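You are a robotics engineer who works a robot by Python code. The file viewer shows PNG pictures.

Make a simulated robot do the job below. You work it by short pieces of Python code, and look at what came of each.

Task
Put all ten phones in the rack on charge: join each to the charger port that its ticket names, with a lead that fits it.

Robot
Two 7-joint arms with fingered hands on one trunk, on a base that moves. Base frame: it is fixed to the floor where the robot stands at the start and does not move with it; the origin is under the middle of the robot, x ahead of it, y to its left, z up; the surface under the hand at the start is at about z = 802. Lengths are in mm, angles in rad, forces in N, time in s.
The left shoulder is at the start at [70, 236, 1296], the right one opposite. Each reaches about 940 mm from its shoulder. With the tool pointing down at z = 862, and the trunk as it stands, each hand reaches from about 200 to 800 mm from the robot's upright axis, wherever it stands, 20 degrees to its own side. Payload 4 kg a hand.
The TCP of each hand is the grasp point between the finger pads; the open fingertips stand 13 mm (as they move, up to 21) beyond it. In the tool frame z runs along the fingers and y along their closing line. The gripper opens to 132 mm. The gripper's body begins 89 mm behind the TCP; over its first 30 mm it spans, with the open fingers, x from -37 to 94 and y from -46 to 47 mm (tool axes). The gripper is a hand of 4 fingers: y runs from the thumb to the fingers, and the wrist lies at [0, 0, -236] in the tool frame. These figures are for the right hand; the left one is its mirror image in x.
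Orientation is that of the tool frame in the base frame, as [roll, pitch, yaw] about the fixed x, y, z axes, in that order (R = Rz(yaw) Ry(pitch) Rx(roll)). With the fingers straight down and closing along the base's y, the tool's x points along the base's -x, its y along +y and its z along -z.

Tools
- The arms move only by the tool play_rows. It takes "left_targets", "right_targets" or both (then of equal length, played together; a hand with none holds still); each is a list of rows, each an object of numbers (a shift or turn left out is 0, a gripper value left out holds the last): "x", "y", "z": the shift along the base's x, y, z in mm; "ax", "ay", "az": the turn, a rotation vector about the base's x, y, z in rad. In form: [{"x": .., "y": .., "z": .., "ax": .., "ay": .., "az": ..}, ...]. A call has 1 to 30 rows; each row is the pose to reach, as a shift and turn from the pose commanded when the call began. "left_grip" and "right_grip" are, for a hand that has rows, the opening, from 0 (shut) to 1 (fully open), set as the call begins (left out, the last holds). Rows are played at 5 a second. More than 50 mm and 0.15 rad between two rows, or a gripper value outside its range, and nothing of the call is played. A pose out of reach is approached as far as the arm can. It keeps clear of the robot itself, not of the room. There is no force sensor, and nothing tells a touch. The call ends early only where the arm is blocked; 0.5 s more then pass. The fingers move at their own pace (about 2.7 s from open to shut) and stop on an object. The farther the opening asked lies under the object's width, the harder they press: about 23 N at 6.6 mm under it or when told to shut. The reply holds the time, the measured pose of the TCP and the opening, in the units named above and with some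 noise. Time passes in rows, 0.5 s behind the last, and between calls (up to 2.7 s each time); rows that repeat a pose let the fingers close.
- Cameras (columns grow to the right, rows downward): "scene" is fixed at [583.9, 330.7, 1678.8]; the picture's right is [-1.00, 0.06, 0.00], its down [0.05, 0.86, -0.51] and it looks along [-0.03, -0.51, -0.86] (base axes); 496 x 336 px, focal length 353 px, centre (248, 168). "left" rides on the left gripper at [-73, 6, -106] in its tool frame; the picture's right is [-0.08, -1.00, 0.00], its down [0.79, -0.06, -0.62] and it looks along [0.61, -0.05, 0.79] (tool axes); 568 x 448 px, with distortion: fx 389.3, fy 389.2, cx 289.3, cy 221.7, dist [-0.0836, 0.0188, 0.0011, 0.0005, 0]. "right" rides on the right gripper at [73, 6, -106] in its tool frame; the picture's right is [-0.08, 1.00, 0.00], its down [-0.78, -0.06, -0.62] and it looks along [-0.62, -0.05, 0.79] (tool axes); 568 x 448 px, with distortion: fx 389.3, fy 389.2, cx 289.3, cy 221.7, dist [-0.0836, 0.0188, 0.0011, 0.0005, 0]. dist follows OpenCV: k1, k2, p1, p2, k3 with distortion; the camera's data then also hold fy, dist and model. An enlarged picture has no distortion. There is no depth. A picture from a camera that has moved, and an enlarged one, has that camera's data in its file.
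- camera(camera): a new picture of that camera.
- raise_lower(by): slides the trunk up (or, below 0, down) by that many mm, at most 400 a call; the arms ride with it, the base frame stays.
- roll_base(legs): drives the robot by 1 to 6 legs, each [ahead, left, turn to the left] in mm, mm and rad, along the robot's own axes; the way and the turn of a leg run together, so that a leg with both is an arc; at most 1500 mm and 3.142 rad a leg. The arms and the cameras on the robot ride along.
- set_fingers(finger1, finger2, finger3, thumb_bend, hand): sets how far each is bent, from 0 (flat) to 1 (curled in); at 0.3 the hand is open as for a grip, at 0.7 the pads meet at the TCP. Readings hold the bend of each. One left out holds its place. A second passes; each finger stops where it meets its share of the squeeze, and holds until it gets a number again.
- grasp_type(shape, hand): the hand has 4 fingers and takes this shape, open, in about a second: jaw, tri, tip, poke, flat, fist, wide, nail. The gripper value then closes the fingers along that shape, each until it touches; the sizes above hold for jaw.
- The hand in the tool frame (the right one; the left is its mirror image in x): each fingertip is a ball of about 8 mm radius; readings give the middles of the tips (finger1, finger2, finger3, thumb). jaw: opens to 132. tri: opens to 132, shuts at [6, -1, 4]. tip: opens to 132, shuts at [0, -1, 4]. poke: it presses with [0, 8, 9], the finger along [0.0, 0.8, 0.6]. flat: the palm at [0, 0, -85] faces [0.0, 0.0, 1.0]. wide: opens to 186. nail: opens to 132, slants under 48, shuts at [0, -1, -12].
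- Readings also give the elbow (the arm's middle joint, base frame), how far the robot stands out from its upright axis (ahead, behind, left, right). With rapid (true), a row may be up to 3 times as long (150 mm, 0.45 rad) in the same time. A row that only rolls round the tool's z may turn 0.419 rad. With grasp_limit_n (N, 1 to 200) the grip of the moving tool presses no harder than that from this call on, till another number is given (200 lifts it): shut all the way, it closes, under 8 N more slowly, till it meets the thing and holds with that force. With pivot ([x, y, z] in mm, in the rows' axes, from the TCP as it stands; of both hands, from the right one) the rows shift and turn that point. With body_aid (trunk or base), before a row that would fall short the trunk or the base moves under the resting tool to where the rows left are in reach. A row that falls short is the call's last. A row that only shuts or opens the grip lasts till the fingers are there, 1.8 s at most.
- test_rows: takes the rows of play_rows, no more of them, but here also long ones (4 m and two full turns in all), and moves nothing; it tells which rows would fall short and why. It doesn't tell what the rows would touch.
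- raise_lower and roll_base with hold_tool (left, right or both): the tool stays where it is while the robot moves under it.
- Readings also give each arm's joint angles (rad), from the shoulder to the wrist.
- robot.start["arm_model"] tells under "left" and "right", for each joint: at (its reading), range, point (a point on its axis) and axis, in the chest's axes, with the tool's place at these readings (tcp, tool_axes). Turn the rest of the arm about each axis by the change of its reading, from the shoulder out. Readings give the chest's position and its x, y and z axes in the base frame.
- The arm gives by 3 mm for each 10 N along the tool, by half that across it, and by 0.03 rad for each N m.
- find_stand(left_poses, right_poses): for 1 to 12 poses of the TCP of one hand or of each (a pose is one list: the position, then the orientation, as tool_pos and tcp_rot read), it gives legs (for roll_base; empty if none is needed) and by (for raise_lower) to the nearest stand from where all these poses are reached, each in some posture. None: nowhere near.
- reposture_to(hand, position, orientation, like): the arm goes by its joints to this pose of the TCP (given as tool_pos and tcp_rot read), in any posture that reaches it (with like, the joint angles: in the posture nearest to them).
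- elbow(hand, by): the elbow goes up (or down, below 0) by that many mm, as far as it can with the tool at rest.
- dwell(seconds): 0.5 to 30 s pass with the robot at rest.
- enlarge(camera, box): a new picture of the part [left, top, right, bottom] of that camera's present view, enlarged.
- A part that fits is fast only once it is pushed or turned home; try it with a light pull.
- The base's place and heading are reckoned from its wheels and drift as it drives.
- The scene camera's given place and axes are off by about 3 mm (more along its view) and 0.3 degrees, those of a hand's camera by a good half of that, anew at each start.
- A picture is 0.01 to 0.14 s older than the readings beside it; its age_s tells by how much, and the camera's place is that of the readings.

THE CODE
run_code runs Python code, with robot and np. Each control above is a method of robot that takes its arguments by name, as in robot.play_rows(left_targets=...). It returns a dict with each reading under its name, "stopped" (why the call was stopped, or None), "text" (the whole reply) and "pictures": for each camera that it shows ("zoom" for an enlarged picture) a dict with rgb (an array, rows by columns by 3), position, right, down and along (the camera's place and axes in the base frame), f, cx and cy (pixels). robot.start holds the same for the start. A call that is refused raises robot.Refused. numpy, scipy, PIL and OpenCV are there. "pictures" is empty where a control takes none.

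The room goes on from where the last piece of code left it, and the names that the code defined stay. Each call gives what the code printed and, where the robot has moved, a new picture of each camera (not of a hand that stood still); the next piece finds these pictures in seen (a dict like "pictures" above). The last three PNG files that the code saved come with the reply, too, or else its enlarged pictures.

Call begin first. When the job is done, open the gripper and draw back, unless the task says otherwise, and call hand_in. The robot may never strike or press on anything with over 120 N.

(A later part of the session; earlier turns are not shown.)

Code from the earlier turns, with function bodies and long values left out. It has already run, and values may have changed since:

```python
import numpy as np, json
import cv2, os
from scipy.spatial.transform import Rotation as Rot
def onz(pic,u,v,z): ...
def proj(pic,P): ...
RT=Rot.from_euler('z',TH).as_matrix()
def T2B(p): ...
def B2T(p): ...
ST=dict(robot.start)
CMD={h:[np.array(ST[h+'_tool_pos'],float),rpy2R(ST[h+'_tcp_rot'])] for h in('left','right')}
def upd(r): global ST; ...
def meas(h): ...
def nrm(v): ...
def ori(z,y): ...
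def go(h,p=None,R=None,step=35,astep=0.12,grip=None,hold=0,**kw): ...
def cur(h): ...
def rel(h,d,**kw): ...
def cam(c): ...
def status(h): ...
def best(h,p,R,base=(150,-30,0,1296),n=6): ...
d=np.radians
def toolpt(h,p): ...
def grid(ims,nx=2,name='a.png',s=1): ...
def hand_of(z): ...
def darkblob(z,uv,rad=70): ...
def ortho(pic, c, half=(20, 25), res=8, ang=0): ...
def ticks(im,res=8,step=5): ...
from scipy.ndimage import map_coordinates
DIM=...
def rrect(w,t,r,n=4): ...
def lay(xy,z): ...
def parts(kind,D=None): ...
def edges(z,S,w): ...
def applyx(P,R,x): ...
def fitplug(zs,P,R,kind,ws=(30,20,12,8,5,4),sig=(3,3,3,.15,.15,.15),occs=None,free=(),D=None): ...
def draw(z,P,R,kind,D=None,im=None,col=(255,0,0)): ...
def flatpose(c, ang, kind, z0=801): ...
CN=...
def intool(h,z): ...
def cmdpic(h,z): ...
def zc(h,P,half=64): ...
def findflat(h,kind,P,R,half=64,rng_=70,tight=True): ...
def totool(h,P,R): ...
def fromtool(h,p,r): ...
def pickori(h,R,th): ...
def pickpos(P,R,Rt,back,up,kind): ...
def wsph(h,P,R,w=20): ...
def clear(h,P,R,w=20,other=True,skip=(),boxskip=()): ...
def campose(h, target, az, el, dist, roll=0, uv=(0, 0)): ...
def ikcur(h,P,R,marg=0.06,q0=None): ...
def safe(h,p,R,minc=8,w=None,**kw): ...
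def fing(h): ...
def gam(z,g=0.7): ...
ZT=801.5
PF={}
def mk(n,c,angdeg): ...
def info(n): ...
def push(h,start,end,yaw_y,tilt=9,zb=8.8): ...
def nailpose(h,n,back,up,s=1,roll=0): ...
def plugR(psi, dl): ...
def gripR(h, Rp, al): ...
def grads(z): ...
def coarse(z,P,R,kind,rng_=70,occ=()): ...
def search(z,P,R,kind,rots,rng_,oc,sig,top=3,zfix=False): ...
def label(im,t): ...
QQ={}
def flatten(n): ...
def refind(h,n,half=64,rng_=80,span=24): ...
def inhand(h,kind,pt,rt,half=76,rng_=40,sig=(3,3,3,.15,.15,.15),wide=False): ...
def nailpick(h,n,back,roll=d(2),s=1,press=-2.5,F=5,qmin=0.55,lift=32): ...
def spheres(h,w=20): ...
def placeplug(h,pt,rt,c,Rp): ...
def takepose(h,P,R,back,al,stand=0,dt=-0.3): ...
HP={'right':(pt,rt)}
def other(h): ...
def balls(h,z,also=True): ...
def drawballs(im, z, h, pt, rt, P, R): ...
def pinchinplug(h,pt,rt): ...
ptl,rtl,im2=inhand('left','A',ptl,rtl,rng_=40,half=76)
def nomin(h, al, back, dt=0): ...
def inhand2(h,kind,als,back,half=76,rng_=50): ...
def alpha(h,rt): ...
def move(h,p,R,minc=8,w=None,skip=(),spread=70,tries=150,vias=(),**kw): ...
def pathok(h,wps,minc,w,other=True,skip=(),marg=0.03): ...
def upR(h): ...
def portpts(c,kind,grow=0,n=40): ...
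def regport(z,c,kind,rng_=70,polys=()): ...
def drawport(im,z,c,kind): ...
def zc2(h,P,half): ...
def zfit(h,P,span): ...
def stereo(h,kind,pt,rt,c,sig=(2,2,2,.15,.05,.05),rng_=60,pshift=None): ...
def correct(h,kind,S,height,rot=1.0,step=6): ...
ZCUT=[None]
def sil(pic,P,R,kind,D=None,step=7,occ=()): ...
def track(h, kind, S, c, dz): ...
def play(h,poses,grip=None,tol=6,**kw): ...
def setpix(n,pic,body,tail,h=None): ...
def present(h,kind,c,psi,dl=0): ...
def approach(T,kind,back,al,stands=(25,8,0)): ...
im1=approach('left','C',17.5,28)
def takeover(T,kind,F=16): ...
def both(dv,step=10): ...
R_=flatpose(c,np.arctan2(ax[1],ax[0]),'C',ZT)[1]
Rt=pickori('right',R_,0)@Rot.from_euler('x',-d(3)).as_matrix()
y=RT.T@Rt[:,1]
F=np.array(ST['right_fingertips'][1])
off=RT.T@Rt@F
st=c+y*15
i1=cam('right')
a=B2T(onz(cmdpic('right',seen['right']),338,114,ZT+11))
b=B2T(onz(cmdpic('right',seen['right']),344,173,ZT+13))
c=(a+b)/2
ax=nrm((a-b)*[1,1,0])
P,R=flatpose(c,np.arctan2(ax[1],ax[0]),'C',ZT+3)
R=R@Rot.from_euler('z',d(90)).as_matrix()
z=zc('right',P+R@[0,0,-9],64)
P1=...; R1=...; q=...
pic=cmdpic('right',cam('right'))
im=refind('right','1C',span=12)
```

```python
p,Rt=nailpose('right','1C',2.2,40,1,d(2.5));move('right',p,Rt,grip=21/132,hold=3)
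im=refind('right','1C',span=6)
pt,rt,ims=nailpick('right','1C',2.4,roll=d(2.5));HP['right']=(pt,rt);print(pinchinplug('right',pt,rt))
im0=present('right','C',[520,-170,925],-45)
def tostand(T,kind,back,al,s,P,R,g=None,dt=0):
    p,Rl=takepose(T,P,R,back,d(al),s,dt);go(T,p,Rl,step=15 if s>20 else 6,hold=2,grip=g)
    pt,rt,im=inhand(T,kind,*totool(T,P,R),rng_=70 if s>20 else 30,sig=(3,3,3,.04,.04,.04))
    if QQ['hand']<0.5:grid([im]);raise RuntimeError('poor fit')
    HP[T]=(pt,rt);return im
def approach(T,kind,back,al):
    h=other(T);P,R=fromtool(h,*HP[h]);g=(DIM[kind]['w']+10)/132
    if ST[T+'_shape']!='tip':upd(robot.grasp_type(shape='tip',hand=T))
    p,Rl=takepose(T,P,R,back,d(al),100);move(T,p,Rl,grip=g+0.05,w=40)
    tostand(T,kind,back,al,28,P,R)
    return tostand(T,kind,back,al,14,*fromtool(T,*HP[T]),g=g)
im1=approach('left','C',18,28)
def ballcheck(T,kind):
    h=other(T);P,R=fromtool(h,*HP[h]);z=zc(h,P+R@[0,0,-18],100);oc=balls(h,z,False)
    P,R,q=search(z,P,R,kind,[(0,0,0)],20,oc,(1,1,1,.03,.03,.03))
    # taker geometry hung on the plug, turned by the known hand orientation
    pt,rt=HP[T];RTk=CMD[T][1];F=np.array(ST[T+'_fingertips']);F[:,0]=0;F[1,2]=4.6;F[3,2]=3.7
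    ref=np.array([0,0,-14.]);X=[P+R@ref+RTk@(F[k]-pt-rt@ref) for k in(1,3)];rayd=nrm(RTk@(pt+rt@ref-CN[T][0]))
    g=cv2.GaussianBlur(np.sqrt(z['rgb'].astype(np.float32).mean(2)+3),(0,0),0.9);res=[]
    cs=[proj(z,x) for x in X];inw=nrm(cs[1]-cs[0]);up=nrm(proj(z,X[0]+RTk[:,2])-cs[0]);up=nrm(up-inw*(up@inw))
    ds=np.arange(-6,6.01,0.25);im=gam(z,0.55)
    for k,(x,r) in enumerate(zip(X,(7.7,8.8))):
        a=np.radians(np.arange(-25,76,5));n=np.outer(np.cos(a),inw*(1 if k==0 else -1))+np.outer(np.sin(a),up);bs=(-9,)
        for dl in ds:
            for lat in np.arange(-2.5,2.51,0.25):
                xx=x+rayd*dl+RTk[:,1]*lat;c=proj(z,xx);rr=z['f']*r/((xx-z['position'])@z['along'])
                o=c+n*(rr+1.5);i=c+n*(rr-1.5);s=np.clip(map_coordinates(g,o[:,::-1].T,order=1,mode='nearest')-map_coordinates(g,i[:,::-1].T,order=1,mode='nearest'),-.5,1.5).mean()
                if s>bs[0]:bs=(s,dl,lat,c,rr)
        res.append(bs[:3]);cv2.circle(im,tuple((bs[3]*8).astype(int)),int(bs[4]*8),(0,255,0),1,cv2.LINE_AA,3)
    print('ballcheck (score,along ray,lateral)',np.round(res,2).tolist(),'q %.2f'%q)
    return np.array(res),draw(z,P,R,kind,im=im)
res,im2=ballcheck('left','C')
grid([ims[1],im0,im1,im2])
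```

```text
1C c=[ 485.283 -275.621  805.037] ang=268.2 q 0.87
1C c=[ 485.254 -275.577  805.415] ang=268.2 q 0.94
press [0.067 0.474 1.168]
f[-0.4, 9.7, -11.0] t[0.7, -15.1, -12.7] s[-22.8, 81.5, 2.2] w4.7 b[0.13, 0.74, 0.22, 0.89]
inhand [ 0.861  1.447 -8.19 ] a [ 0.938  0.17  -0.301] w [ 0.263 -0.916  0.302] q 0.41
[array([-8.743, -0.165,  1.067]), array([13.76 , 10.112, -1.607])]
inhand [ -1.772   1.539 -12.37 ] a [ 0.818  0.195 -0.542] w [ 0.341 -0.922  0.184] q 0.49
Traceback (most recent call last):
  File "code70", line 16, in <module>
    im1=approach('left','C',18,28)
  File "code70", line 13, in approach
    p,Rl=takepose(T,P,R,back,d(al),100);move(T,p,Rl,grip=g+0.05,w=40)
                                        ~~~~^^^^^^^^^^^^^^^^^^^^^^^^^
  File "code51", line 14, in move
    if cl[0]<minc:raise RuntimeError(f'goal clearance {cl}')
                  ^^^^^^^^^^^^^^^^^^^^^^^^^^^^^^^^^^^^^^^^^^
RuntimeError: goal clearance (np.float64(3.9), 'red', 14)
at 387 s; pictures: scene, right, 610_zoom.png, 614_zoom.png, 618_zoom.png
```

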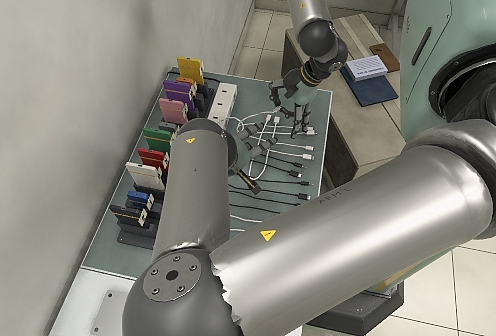

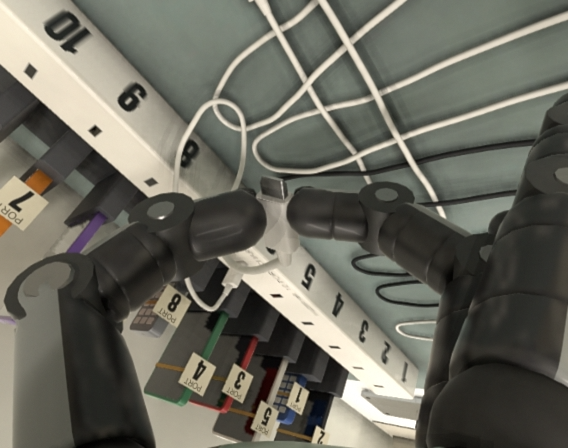

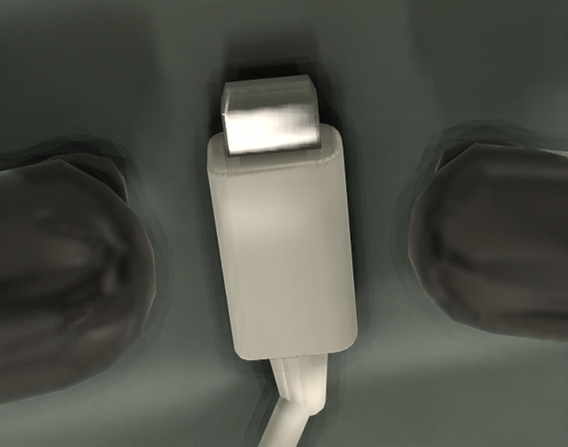

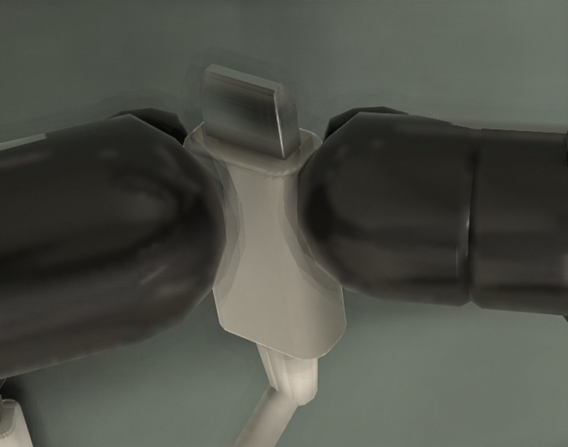

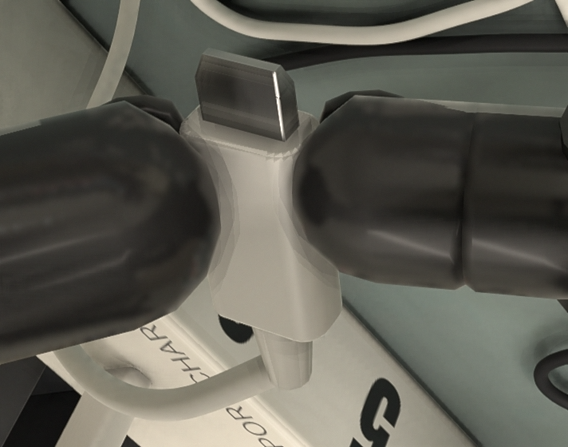

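```python
Rv=pickori('right',plugR(d(-45),0),0);move('right',[530,-170,925],Rv,step=12,astep=0.06,hold=1)
tg=B2T(toolpt('right',[-10,0,-7]))
P_,R_=campose('left',tg,d(55),d(12),200,d(180));print(clear('left',P_,R_,60),ikcur('left',P_,R_))
for roll in(0,90,-90):
    P2,R2=campose('left',tg,d(55),d(12),200,d(roll));print(roll,clear('left',P2,R2,60),ikcur('left',P2,R2))
P_,R_=campose('left',tg,d(55),d(12),200,0)
move('left',B2T(P_),R_,grip=0.4,hold=1,w=55)
grid([gam(zc('left',T2B(tg),64),0.6),gam(zc('right',T2B(tg),76),0.6)],2,s=1.3)
```

```text
(np.float64(-47.8), 'charger', 14) (array([ 0.752, -0.079, -1.763,  0.292, -0.201,  1.947,  2.115]), True)
0 (np.float64(16.9), 'hand', 20) (array([ 1.57 ,  0.226, -2.219,  1.634, -0.399,  0.438, -0.756]), True)
90 (np.float64(35.1), 'hand', 5) (array([ 1.197,  0.459, -2.432,  1.661,  0.704,  0.269, -2.264]), True)
-90 (np.float64(-19.3), 'green', 14) (array([ 1.098, -0.278, -2.506,  0.332, -0.106,  1.947,  0.657]), False)
at 392 s; pictures: scene, right, left, a.png
```

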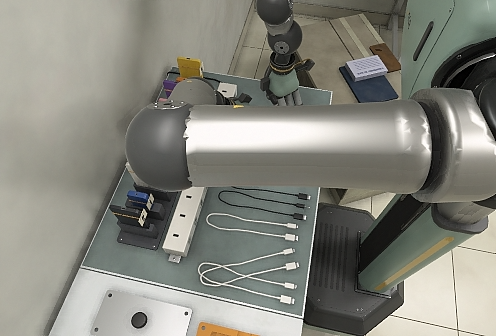

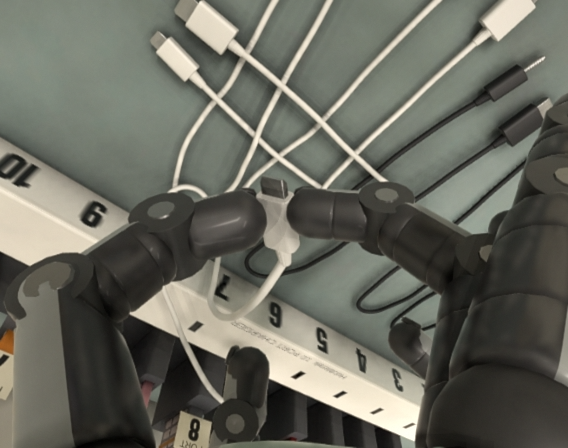

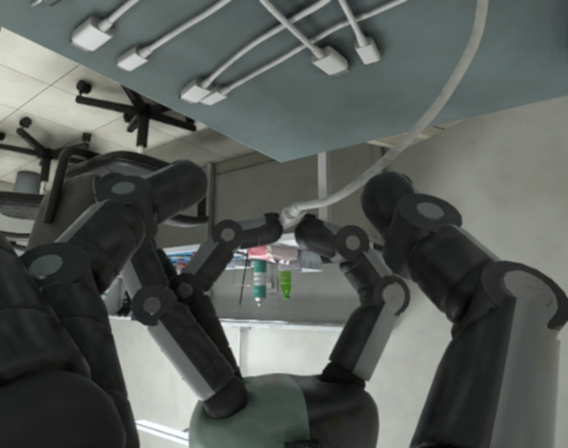

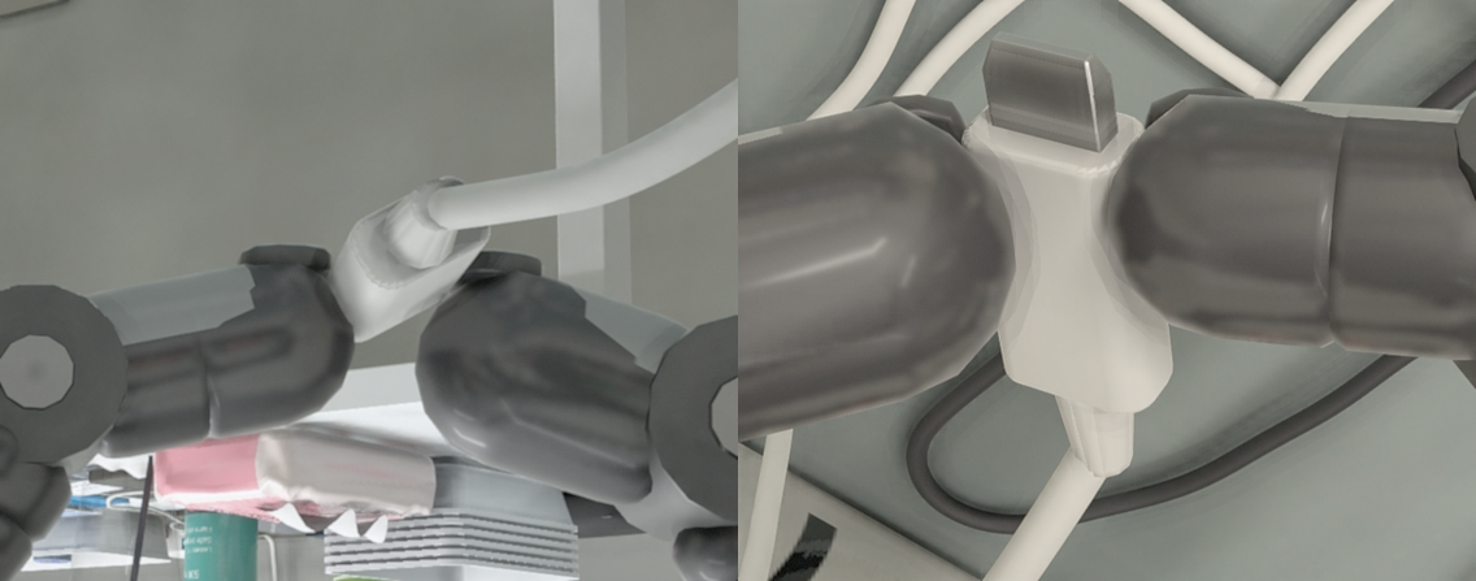

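```python
rel('left',[15,50,25],step=15);move('left',[600,100,990],ori([0,-0.5,-1],[-0.9,-0.4,0]))
move('right',[455,-315,830],Rv,step=12,hold=1);go('right',[455,-315,803],step=6,hold=1)
go('right',grip=0.19,hold=5);rel('right',[0,0,40],step=8,hold=3);upd(robot.dwell(seconds=3))
PF['1C']=flatpose([461,-309],d(225),'C',ZT)
im=refind('right','1C',span=36,rng_=130,half=84);grid([im],1,s=0.8)
```

```text
1C c=[ 462.994 -306.674  805.206] ang=233.0 q 0.82
at 409 s; pictures: scene, right, left, a.png
```

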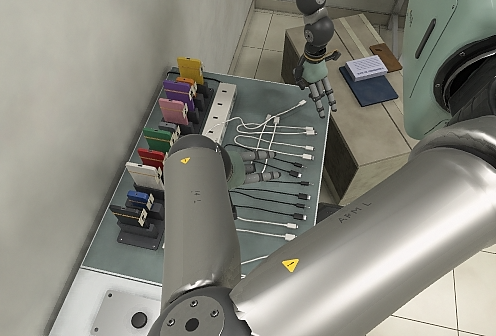

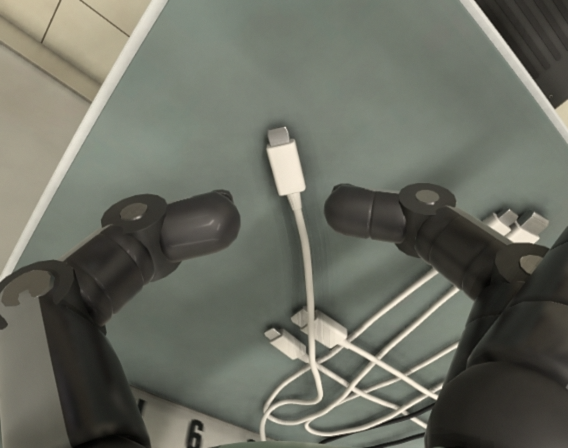

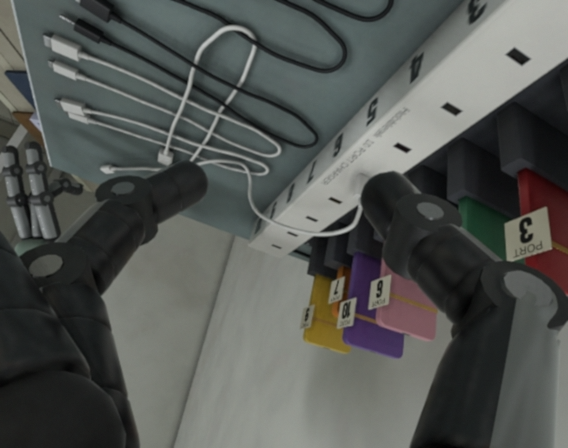

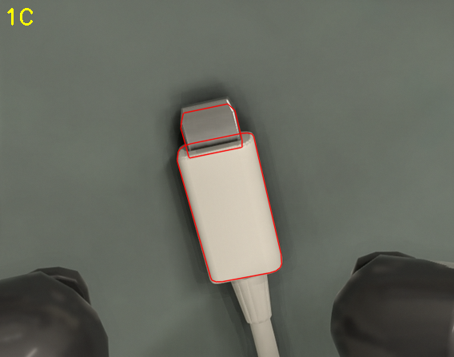

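```python
def nailpick(h,n,back,roll=d(1),s=1,press=-2.5,F=5,qmin=0.6,lift=32):
    kind=n[-1];w=DIM[kind]['w']
    p,Rt=nailpose(h,n,back,20,s,roll);go(h,p,Rt,step=20,grip=(w+9)/132,hold=1)
    p,Rt=nailpose(h,n,back,7,s,roll);go(h,p,Rt,step=8,hold=1)
    im0=refind(h,n,half=76,rng_=50,span=6)
    if QQ[n]<qmin:grid([im0]);raise RuntimeError('poor fit')
    p,Rt=nailpose(h,n,back,press,s,roll);go(h,p,Rt,step=4,hold=1);print('press',B2T(meas(h)[0])-cur(h))
    go(h,grip=0,hold=5,grasp_limit_n=F);pt,rt=totool(h,*PF[n]);pt[2]=-1.8-DIM[kind]['t']/2
    pt,rt,im1=inhand(h,kind,pt,rt)
    rel(h,[0,0,lift],step=8,hold=1);print(fing(h))
    pt,rt,im=inhand(h,kind,pt,rt);HP[h]=(pt,rt);print(pinchinplug(h,pt,rt))
    return [im1,im]
grid(nailpick('right','1C',4.5))
```

```text
1C c=[ 463.175 -306.102  805.336] ang=233.9 q 0.74
press [-1.219  1.042  0.588]
inhand [ 5.977 -0.918 -6.431] a [0.998 0.001 0.06 ] w [-0.    -1.     0.018] q 0.76
f[0.4, 12.0, -11.0] t[0.1, -14.9, -13.1] s[-22.4, 91.4, -2.6] w7.8 b[0.2, 0.73, 0.12, 0.89]
inhand [ 6.044 -0.902 -6.046] a [0.998 0.004 0.064] w [ 0.001 -0.999  0.053] q 0.73
[array([-13.151,   3.898,  -5.893]), array([13.6  ,  7.389, -6.44 ])]
at 414 s; pictures: scene, right, a.png
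```

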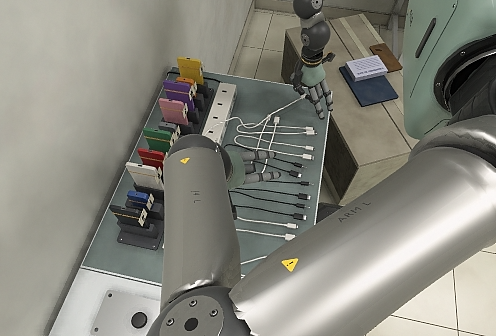

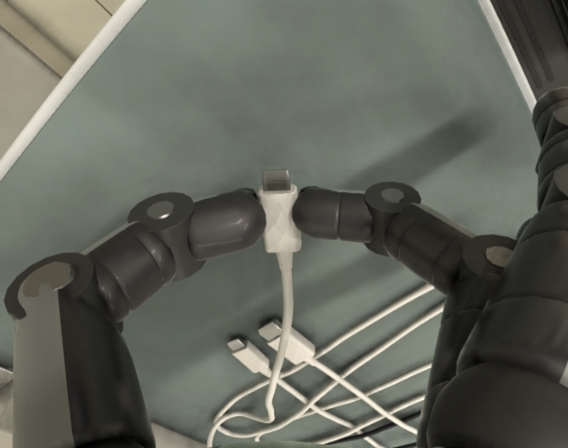

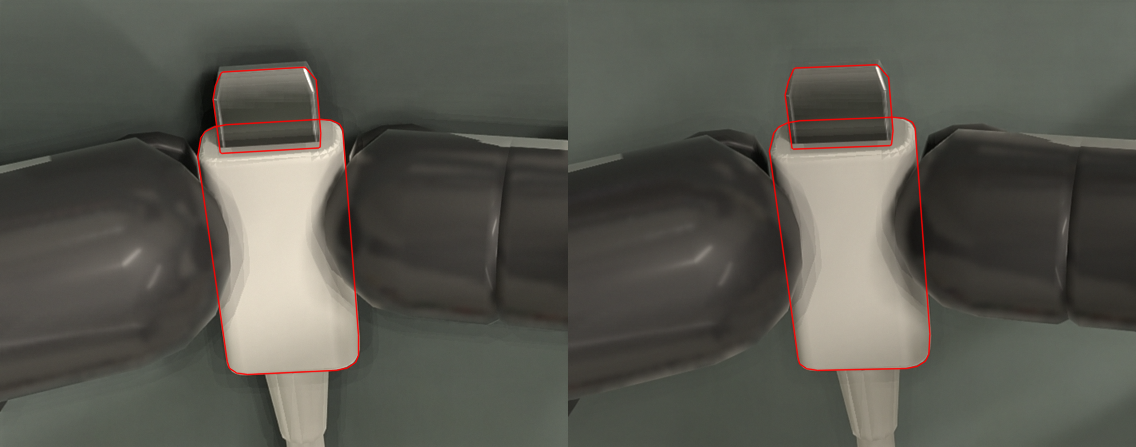

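```python
def holdR(H,Rp,beta):
    w,t,a=Rp.T;sg=-1 if H=='left' else 1
    z=-(a*np.cos(beta)+sg*w*np.sin(beta));y=-t;return np.stack([np.cross(y,z),y,z],1)
def pairclear(hA,A,wA,hB,B,wB,skipA=(0,5),skipB=(0,5)):
    X,r=wsph(hA,*A,wA);Y,s=wsph(hB,*B,wB);dd=np.linalg.norm(X[:,None]-Y[None],axis=2)-r[:,None]-s[None]
    for i in skipA:
        for j in skipB:dd[i,j]=99
    i,j=np.unravel_index(dd.argmin(),dd.shape);return round(dd.min(),1),int(i),int(j)
def rollR(Rp,ang):return Rp@Rot.from_euler('z',ang).as_matrix()
base=(186,-17,0,ST['chest position'][2]);print(base)
for psi,dl,beta in[(45,0,25),(60,0,25),(75,0,10),(60,-20,25),(60,15,25),(45,0,35),(30,0,35)]:
    Rp=plugR(d(psi),d(dl));o=[]
    for p in([500,-200,950],[520,-120,950],[520,0,950]):
        a=best('right',p,gripR('right',Rp,d(90)),base,4);b=best('left',p,holdR('left',Rp,d(beta)),base,4);c=best('right',p,gripR('right',Rp,d(22)),base,4)
        o.append('%s/%s/%s'%tuple(' - ' if s is None else '%.1f'%s[0] for s in(a,b,c)))
    P=T2B(p);Rh=holdR('left',Rp,d(beta));Hh=(P-Rp[:,2]*4.5-Rh@[0,0,4.2],Rh);Rr=gripR('right',Rp,d(90));Pp=(P-Rp[:,2]*17.5-Rr@[0,0,-6],Rr)
    print(psi,dl,beta,o,pairclear('left',Hh,18,'right',Pp,26),b[1] if b else None,a[1] if a else None)
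```

```text
(186, -17, 0, 1391.0)
45 0 25 ['0.1/0.4/0.4', '0.3/0.4/0.4', '0.3/0.4/0.4'] (np.float64(20.4), 7, 11) [ 0.6    0.889 -1.968  1.809  0.66   0.47  -2.467] [ 1.567  0.058 -2.011  1.99  -1.164 -0.175  2.681]
60 0 25 ['0.1/0.4/0.4', ' - /0.4/0.4', ' - /0.4/0.4'] (np.float64(20.4), 7, 11) [ 0.807  0.852 -2.083  1.713  0.529  0.665 -2.371] None
75 0 10 ['0.1/0.4/0.4', ' - /0.4/0.4', ' - /0.4/0.4'] (np.float64(17.4), 7, 11) [ 0.807  0.852 -2.083  1.713  0.529  0.665 -2.371] None
60 -20 25 ['0.3/0.4/0.4', '0.3/0.4/0.4', '0.4/0.4/0.4'] (np.float64(20.4), 7, 11) [ 0.977  0.961 -2.063  1.96   0.153  0.324 -2.3  ] [ 1.325  0.429 -1.792  2.006 -1.064 -0.147  2.542]
60 15 25 [' - /0.4/0.4', ' - /0.4/0.4', ' - /0.4/0.4'] (np.float64(20.4), 7, 11) [ 0.649  0.701 -2.037  1.436  0.881  0.916 -2.251] None
45 0 35 ['0.1/0.4/0.4', '0.3/0.4/0.4', '0.3/0.4/0.4'] (np.float64(9.1), 11, 15) [ 0.736  0.874 -2.035  1.75   0.558  0.599 -2.405] [ 1.621  0.031 -2.066  1.997 -1.094 -0.148  2.702]
30 0 35 ['0.1/0.4/0.2', '0.3/0.4/0.3', '0.4/0.4/0.4'] (np.float64(9.1), 11, 15) [ 0.536  0.882 -1.945  1.831  0.727  0.409 -2.499] [ 1.644  0.018 -2.089  2.001 -1.064 -0.136  2.451]
at 414 s; pictures: none, as the robot has not moved
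```

```python
rel('right',[0,0,-29.5],step=6,hold=1);go('right',grip=21/132,hold=4);rel('right',[0,0,20],step=8,hold=2)
im=refind('right','1C',span=18)
ims=nailpick('right','1C',17.0)
if QQ['hand']<0.55:grid(ims);raise RuntimeError('hold')
move('left',[520,140,980],ori([0,-1,-0.6],[-0.8,0,-0.6]),grip=0.22,w=40)
im0=present('right','C',[530,-150,945],42,-10)
def holdpose(H,P,R,back,beta,stand):
    Rh=holdR(H,R,d(beta));return B2T(P-R[:,2]*back-Rh@[0,-0.5,4.2+stand]),Rh
P,R=fromtool('right',*HP['right'])
p,Rh=holdpose('left',P,R,4.5,27,90);move('left',p,Rh)
p,Rh=holdpose('left',P,R,4.5,27,26);go('left',p,Rh,step=15,hold=2);status('left')
ptl,rtl,im1=inhand('left','C',*totool('left',P,R),rng_=70,sig=(3,3,3,.05,.05,.05));print(totool('left',P,R)[0])
grid([ims[1],im0,im1])
```

```text
1C c=[ 464.937 -305.898  805.367] ang=233.9 q 0.67
1C c=[ 464.561 -306.06   805.385] ang=233.9 q 0.69
press [-1.605  1.192  1.188]
inhand [17.967 -1.17  -6.209] a [ 0.991 -0.006  0.133] w [ 0.    -0.999 -0.049] q 0.87
f[-0.1, 11.2, -10.6] t[0.2, -14.5, -12.6] s[-21.9, 87.4, 0.4] w7.8 b[0.12, 0.73, 0.16, 0.9]
inhand [16.49  -1.336 -3.491] a [ 0.983 -0.01   0.185] w [ 0.008 -0.996 -0.094] q 0.84
[array([-11.937,   5.065, -17.742]), array([ 13.839,   4.661, -17.562])]
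inhand [17.794 -1.387 -6.109] a [ 0.995 -0.008  0.101] w [ 0.001 -0.996 -0.088] q 0.85
left T [ 520.408 -126.235  954.6  ] cmd [ 522.414 -125.32   953.252] z [ 0.341 -0.911 -0.234] y [-0.194  0.176 -0.965] w 30.1 q [0.78, 0.628, -2.068, 1.957, 0.567, -0.117, -2.377] elb [ 451.838  397.977 1170.8  ]
inhand [ 0.827  0.485 27.072] a [ 0.438  0.268 -0.858] w [ 0.892 -0.008  0.453] q 0.74
[ 2.043 -0.5   26.19 ]
at 438 s; pictures: scene, right, left, a.png
```

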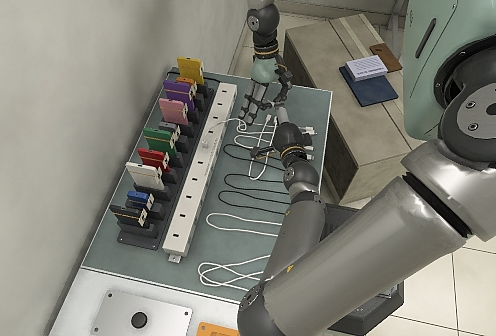

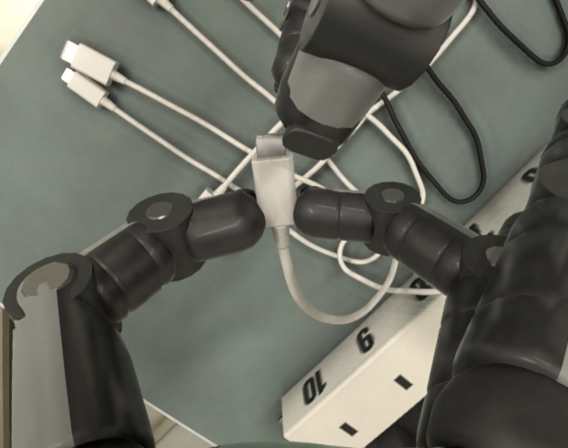

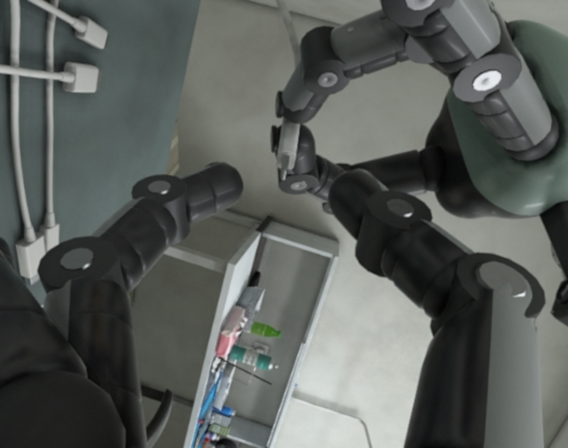

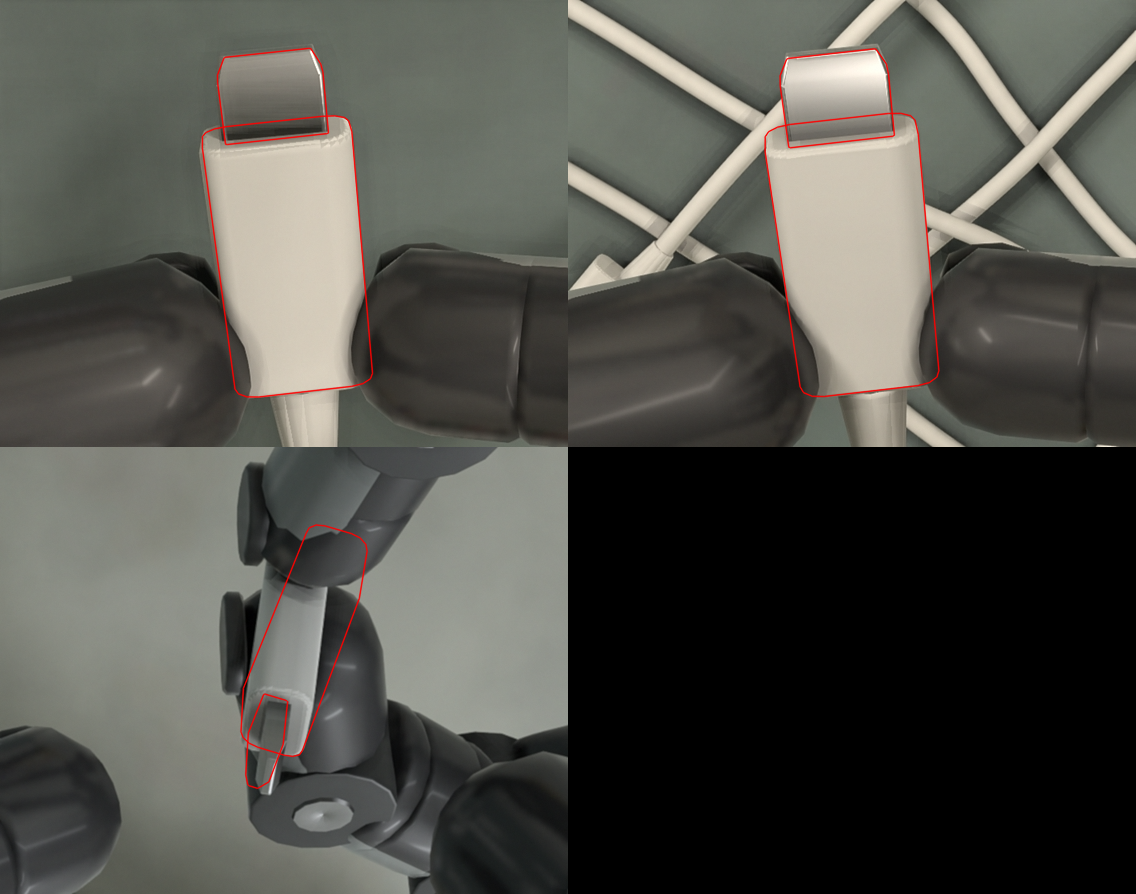

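```python
def seeplug(h,kind,P,R,rng_=50,half=70,rs=0.008,keep=True,also=True):
    z=zc(h,P+R@[0,0,-6],half);oc=balls(h,z,also)
    P1,R1,q=search(z,P,R,kind,[(0,0,0)],rng_,oc,(1,1,1,rs,rs,rs) if keep else (3,3,3,rs,rs,rs))
    r=nrm(P1-z['position']);dd=(P1-P)@r
    im=draw(z,P1,R1,kind,im=gam(z,0.8))
    if keep:P1=P1-r*dd
    QQ['hand']=q;print('see',h,'shift(w,t,a)',R.T@(P1-P),'depth %.1f q %.2f'%(dd,q));return P1,R1,im
P1,R1,im1=seeplug('left','C',P,R)
p,Rh=holdpose('left',P1,R1,4.5,27,0);go('left',p,Rh,step=6,hold=2,grip=19/132)
P2,R2,im2=seeplug('left','C',P1,R1,rng_=30,half=84)
grid([im1,im2,gam(zc('right',P+R@[0,0,-6],110))],3,s=0.8)
```

```text
see left shift(w,t,a) [2.483 0.342 4.037] depth -0.5 q 0.32
see left shift(w,t,a) [-1.605 -1.069 -2.92 ] depth 0.2 q 0.26
at 440 s; pictures: scene, left, a.png
```

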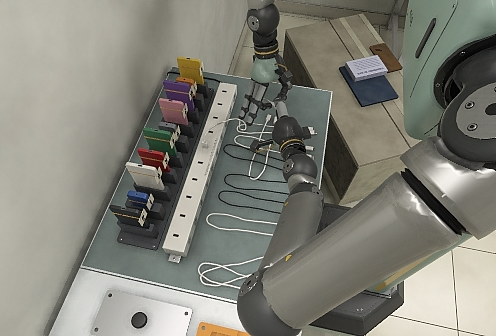

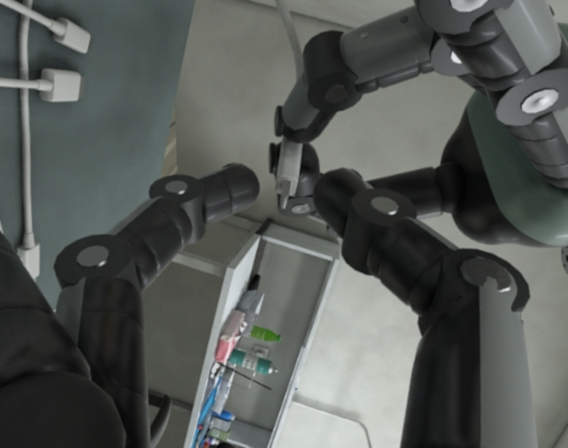

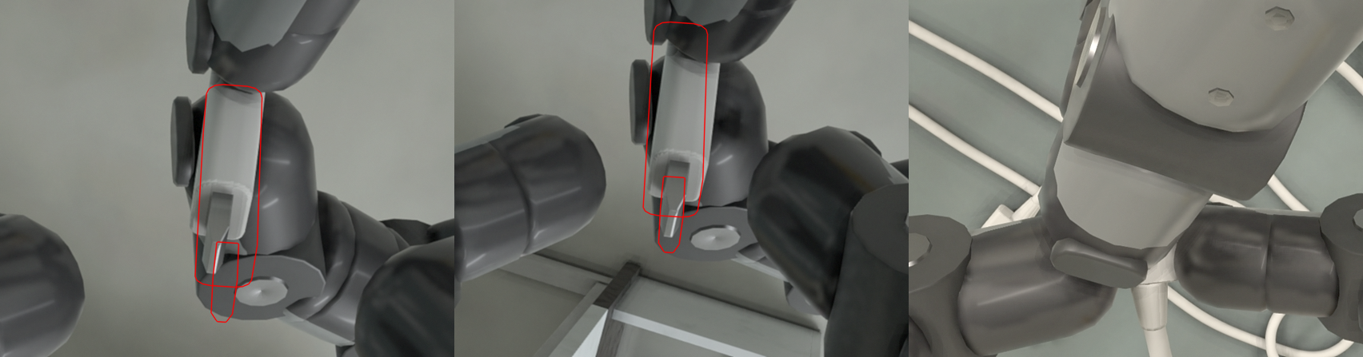

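```python
def balls(h,z,also=True,only=None):
    o=[]
    for hh in(only or((h,other(h)) if also else (h,))):
        F=np.array(ST[hh+'_fingertips']);P,R=CMD[hh];m=0.3 if hh==h else 1.5;nail=ST[hh+'_shape']=='nail'
        for k,r,dr in((1,7.7,(0,.95,-.3) if nail else(0,.75,-.66)),(3,8.8,(0,-.95,-.3) if nail else(0,-.42,-.9))):
            for s in(0,8,16,24):o.append((P+R@(F[k]*[0,1,1]+np.array(dr)*s),r+m+(2 if s==24 else 0)))
    return o
def sil(pic,P,R,kind,D=None,step=7,occ=()):
    ps=parts(kind,D);W=[P+p@R.T for p in ps];uvs=[proj(pic,w) for w in W];hs=[cv2.convexHull(u.astype(np.float32),returnPoints=False).ravel() for u in uvs]
    polys=[u[h].astype(np.float32) for u,h in zip(uvs,hs)];C=pic['position'];cl=R.T@(C-P);out=[];l=DIM[kind]['l']
    segs=[(k,i,j,polys[k].mean(0),0) for k in(0,1) for i,j in zip(hs[k],np.roll(hs[k],-1))]
    on={frozenset((i,j)) for k,i,j,_,_ in segs if k==0};nr=len(ps[0])//2;dist=np.linalg.norm(cl)
    for vis,o in((cl[2]/dist>0.2,0),((-l-cl[2])/dist>0.2,nr)):
        if vis:segs+=[(0,o+i,o+(i+1)%nr,uvs[0][o:o+nr].mean(0),1) for i in range(nr) if frozenset((o+i,o+(i+1)%nr)) not in on]
    OX=np.array([o[0] for o in occ]).reshape(-1,3)-C;Or=np.array([o[1] for o in occ])
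    for k,i,j,c,inner in segs:
        u=uvs[k];L=np.linalg.norm(u[j]-u[i])
        if L<5:continue
        t=(u[j]-u[i])/L;n=np.array([t[1],-t[0]]);n*=np.sign(n@(u[i]-c));m=max(1,int(L/step))
        for s in(np.arange(m)+.5)/m:
            p=u[i]+(u[j]-u[i])*s;pp=(float(p[0]),float(p[1]));X=W[k][i]*(1-s)+W[k][j]*s
            if ZCUT[0] is not None and X[2]<ZCUT[0]:continue
            if not(2<p[0]<pic['rgb'].shape[1]-3 and 2<p[1]<pic['rgb'].shape[0]-3):continue
            front=lambda o:(o==1 and cl[2]>0)or(o==2 and cl[2]<-l) if k==0 else (o==0 and cl[2]<=0)
            if any(front(o) and cv2.pointPolygonTest(polys[o],pp,True)>-2 for o in range(3) if o!=k):continue
            if k==0 and not inner and cl[2]>=-l and cv2.pointPolygonTest(polys[2],pp,True)>-2:continue
            if k==1 and i<len(ps[1])//3 and j<len(ps[1])//3:continue
            if len(Or):
                r=X-C;dd=np.linalg.norm(r);r=r/dd;al=OX@r;pe=(OX**2).sum(1)-al**2
                if((pe<Or**2)&(al-np.sqrt(np.maximum(Or**2-pe,0))<dd+0.5)).any():continue
            out.append((k,i,j,s,n,p))
    return out,polys
z=zc('left',P+R@[0,0,-6],84);oc=balls('left',z)
Pa,Ra,q=search(z,P,R,'C',[(a,0,0) for a in(-12,-6,0,6,12)],50,oc,(1,1,1,.06,.02,.02));print(q,R.T@(Pa-P),np.degrees(Rot.from_matrix(R.T@Ra).as_rotvec()))
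im=draw(z,Pa,Ra,'C',im=gam(z))
for s in sil(z,Pa,Ra,'C',occ=oc)[0]:cv2.circle(im,tuple(s[5].astype(int)),1,(0,255,0),-1)
ptl,rtl=totool('left',Pa,Ra);print(pinchinplug('left',ptl,rtl));grid([im],1,s=1.5)
```

```text
0.8125 [-0.572 -0.32  -0.531] [ 4.619 -0.028 -0.557]
[array([  3.569, -16.963,   1.16 ]), array([ 2.241, 19.367,  0.214])]
at 440 s; pictures: a.png
```

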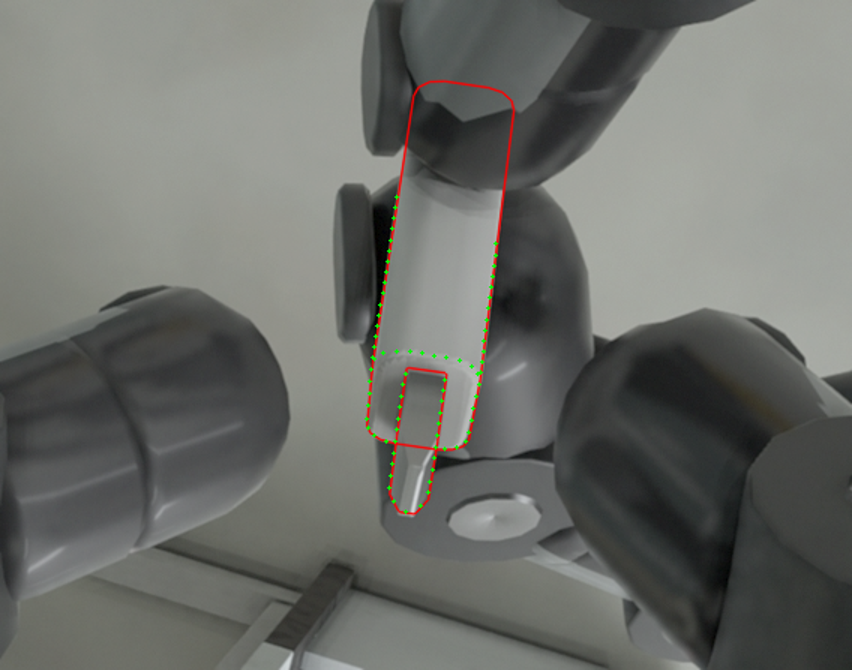

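```python
def seeplug(h,kind,P,R,rng_=50,half=76,pitch=(-6,0,6),sig=(1,1,1,.05,.02,.02),qmin=0.55):
    z=zc(h,P+R@[0,0,-6],half);oc=balls(h,z)
    P1,R1,q=search(z,P,R,kind,[(a,0,0) for a in pitch],rng_,oc,sig)
    r=nrm(P1-z['position']);dd=(P1-P)@r;im=draw(z,P1,R1,kind,im=gam(z,0.8))
    QQ['hand']=q;print('see',h,'shift(w,t,a)',R.T@(P1-P),'turn',np.degrees(Rot.from_matrix(R.T@R1).as_rotvec()).round(1),'depth %.1f q %.2f'%(dd,q),'pinch',np.mean(pinchinplug(h,*totool(h,P1,R1)),0))
    if q<qmin:grid([im],1);raise RuntimeError('poor fit')
    return P1,R1,im
p,Rh=holdpose('left',Pa,Ra,4.5,27,0);go('left',p,Rh,step=4,hold=2)
Pa,Ra,im1=seeplug('left','C',Pa,Ra,rng_=30,pitch=(0,))
i2=gam(zc('right',P+R@[0,0,-8],110))
go('left',grip=0,hold=5,grasp_limit_n=14);print(fing('left'),fing('right'))
Pb,Rb,im3=seeplug('left','C',Pa,Ra,rng_=30,pitch=(0,),qmin=0)
grid([im1,i2,im3,gam(zc('right',P+R@[0,0,-8],110))])
```

```text
see left shift(w,t,a) [-0.5   -0.24  -0.643] turn [-0.6 -0.  -0.7] depth -0.1 q 0.80 pinch [ 0.35   0.726 -3.135]
f[-0.1, 7.4, 4.3] t[0.0, -11.0, 2.8] s[22.9, 82.0, 2.0] w5.1 b[0.15, 0.7, 0.23, 0.68] f[-0.3, 10.0, -10.4] t[0.2, -14.5, -12.6] s[-22.2, 86.2, 0.0] w7.9 b[0.12, 0.73, 0.16, 0.9]
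see left shift(w,t,a) [ 0.44  -0.31   0.707] turn [1.6 0.2 0.1] depth 0.0 q 0.60 pinch [-0.284  1.775 -4.043]
at 443 s; pictures: scene, left, a.png
```

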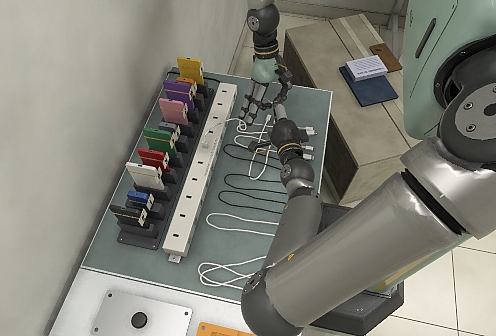

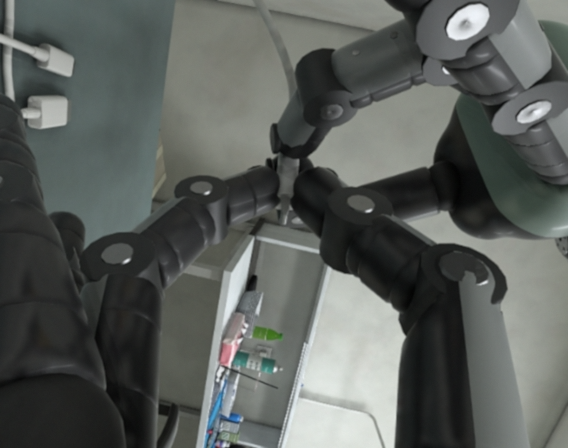

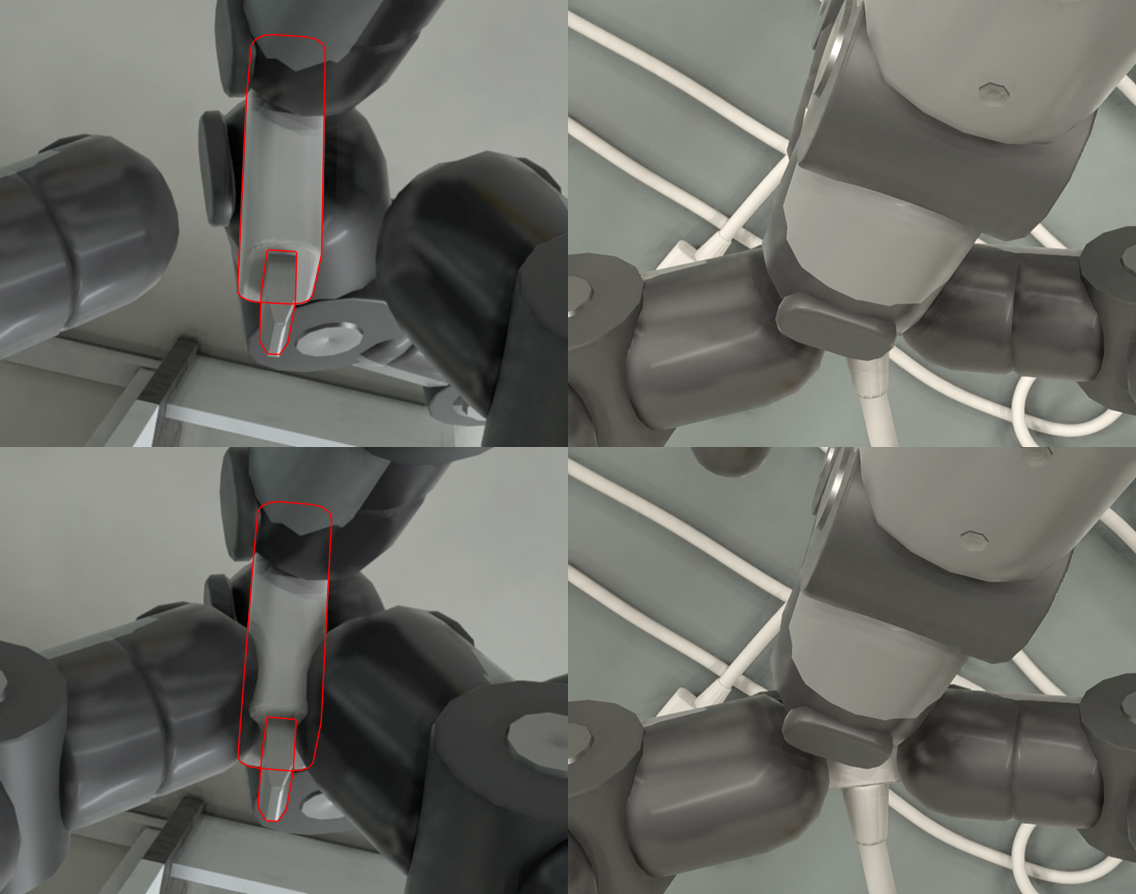

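```python
go('right',grip=28/132,hold=4);i0=gam(zc('left',Pb+Rb@[0,0,-8],84))
rel('right',RT.T@(-Rb[:,2]*8+Rb[:,1]*14),step=6);rel('right',RT.T@(-Rb[:,2]*25+Rb[:,1]*30),step=15,hold=1)
upd(robot.grasp_type(shape='tip',hand='right'));go('right',grip=28/132,hold=6)
z=zc('left',Pb+Rb@[0,0,-8],84);oc=balls('left',z)
Pc,Rc,q=search(z,Pb,Rb,'C',[(0,a,0) for a in(-30,-20,-10,0,10,20,30)],40,oc,(1,1,1,.05,.15,.02));print(q,Rb.T@(Pc-Pb),np.degrees(Rot.from_matrix(Rb.T@Rc).as_rotvec()),fing('left'))
grid([i0,draw(z,Pc,Rc,'C',im=gam(z))])
```

```text
0.6923076923076923 [ 0.357 -0.08   0.001] [ 0.816  1.695 -0.021] f[-0.1, 7.4, 4.3] t[0.0, -11.0, 2.8] s[23.4, 77.6, 3.9] w5.1 b[0.15, 0.7, 0.27, 0.68]
at 453 s; pictures: scene, right, a.png
```

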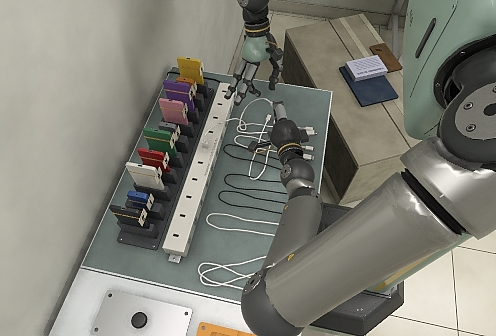

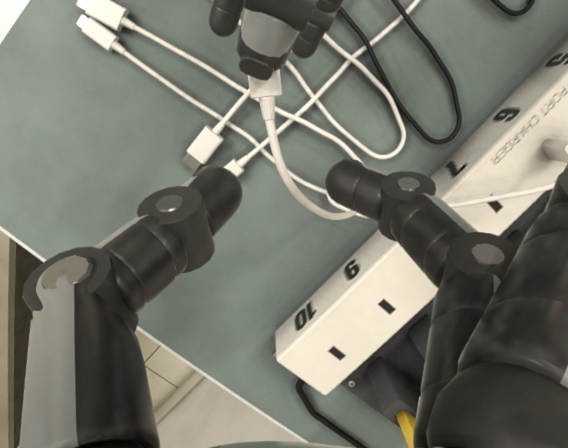

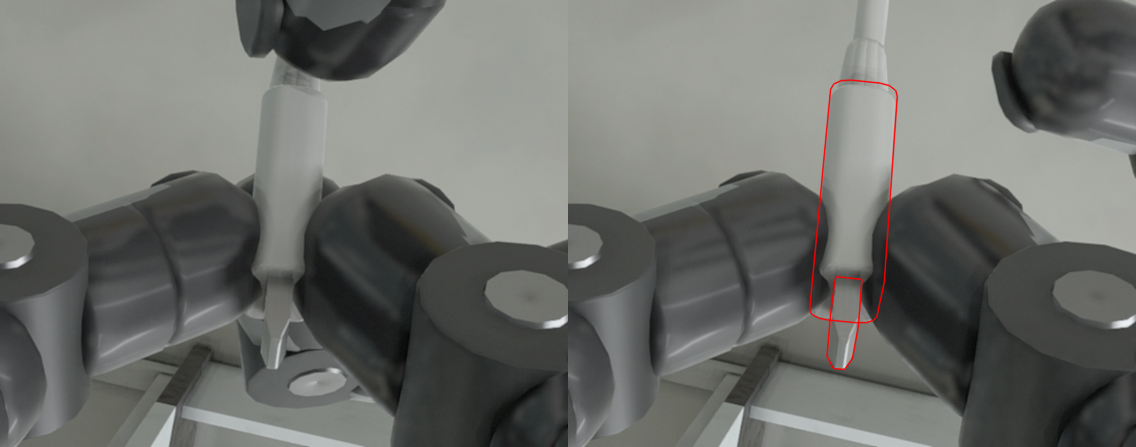

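```python
p,Rr=takepose('right',Pc,Rc,15.5,d(55),55);go('right',p,Rr,step=15,astep=0.1)
p,Rr=takepose('right',Pc,Rc,15.5,d(20),25,0);go('right',p,Rr,step=15,astep=0.1,hold=2);status('right')
Pd,Rd,im1=seeplug('right','C',Pc,Rc,rng_=60,pitch=(0,),sig=(1,1,1,.01,.04,.01),qmin=0.4)
grid([im1,gam(zc('left',Pc+Rc@[0,0,-20],100))])
```

```text
right T [ 563.315 -178.829  950.1  ] cmd [ 563.765 -178.036  950.494] z [-0.746  0.635 -0.201] y [0.642 0.766 0.032] w 29.9 q [1.319, 0.318, -2.517, 0.941, -1.04, 1.682, 1.065] elb [ 574.487 -341.399 1281.8  ]
see right shift(w,t,a) [1.169 0.945 1.497] turn [ 0.  -1.9  0. ] depth 0.5 q 0.89 pinch [ -2.067   7.548 -40.353]
at 456 s; pictures: scene, right, a.png
```

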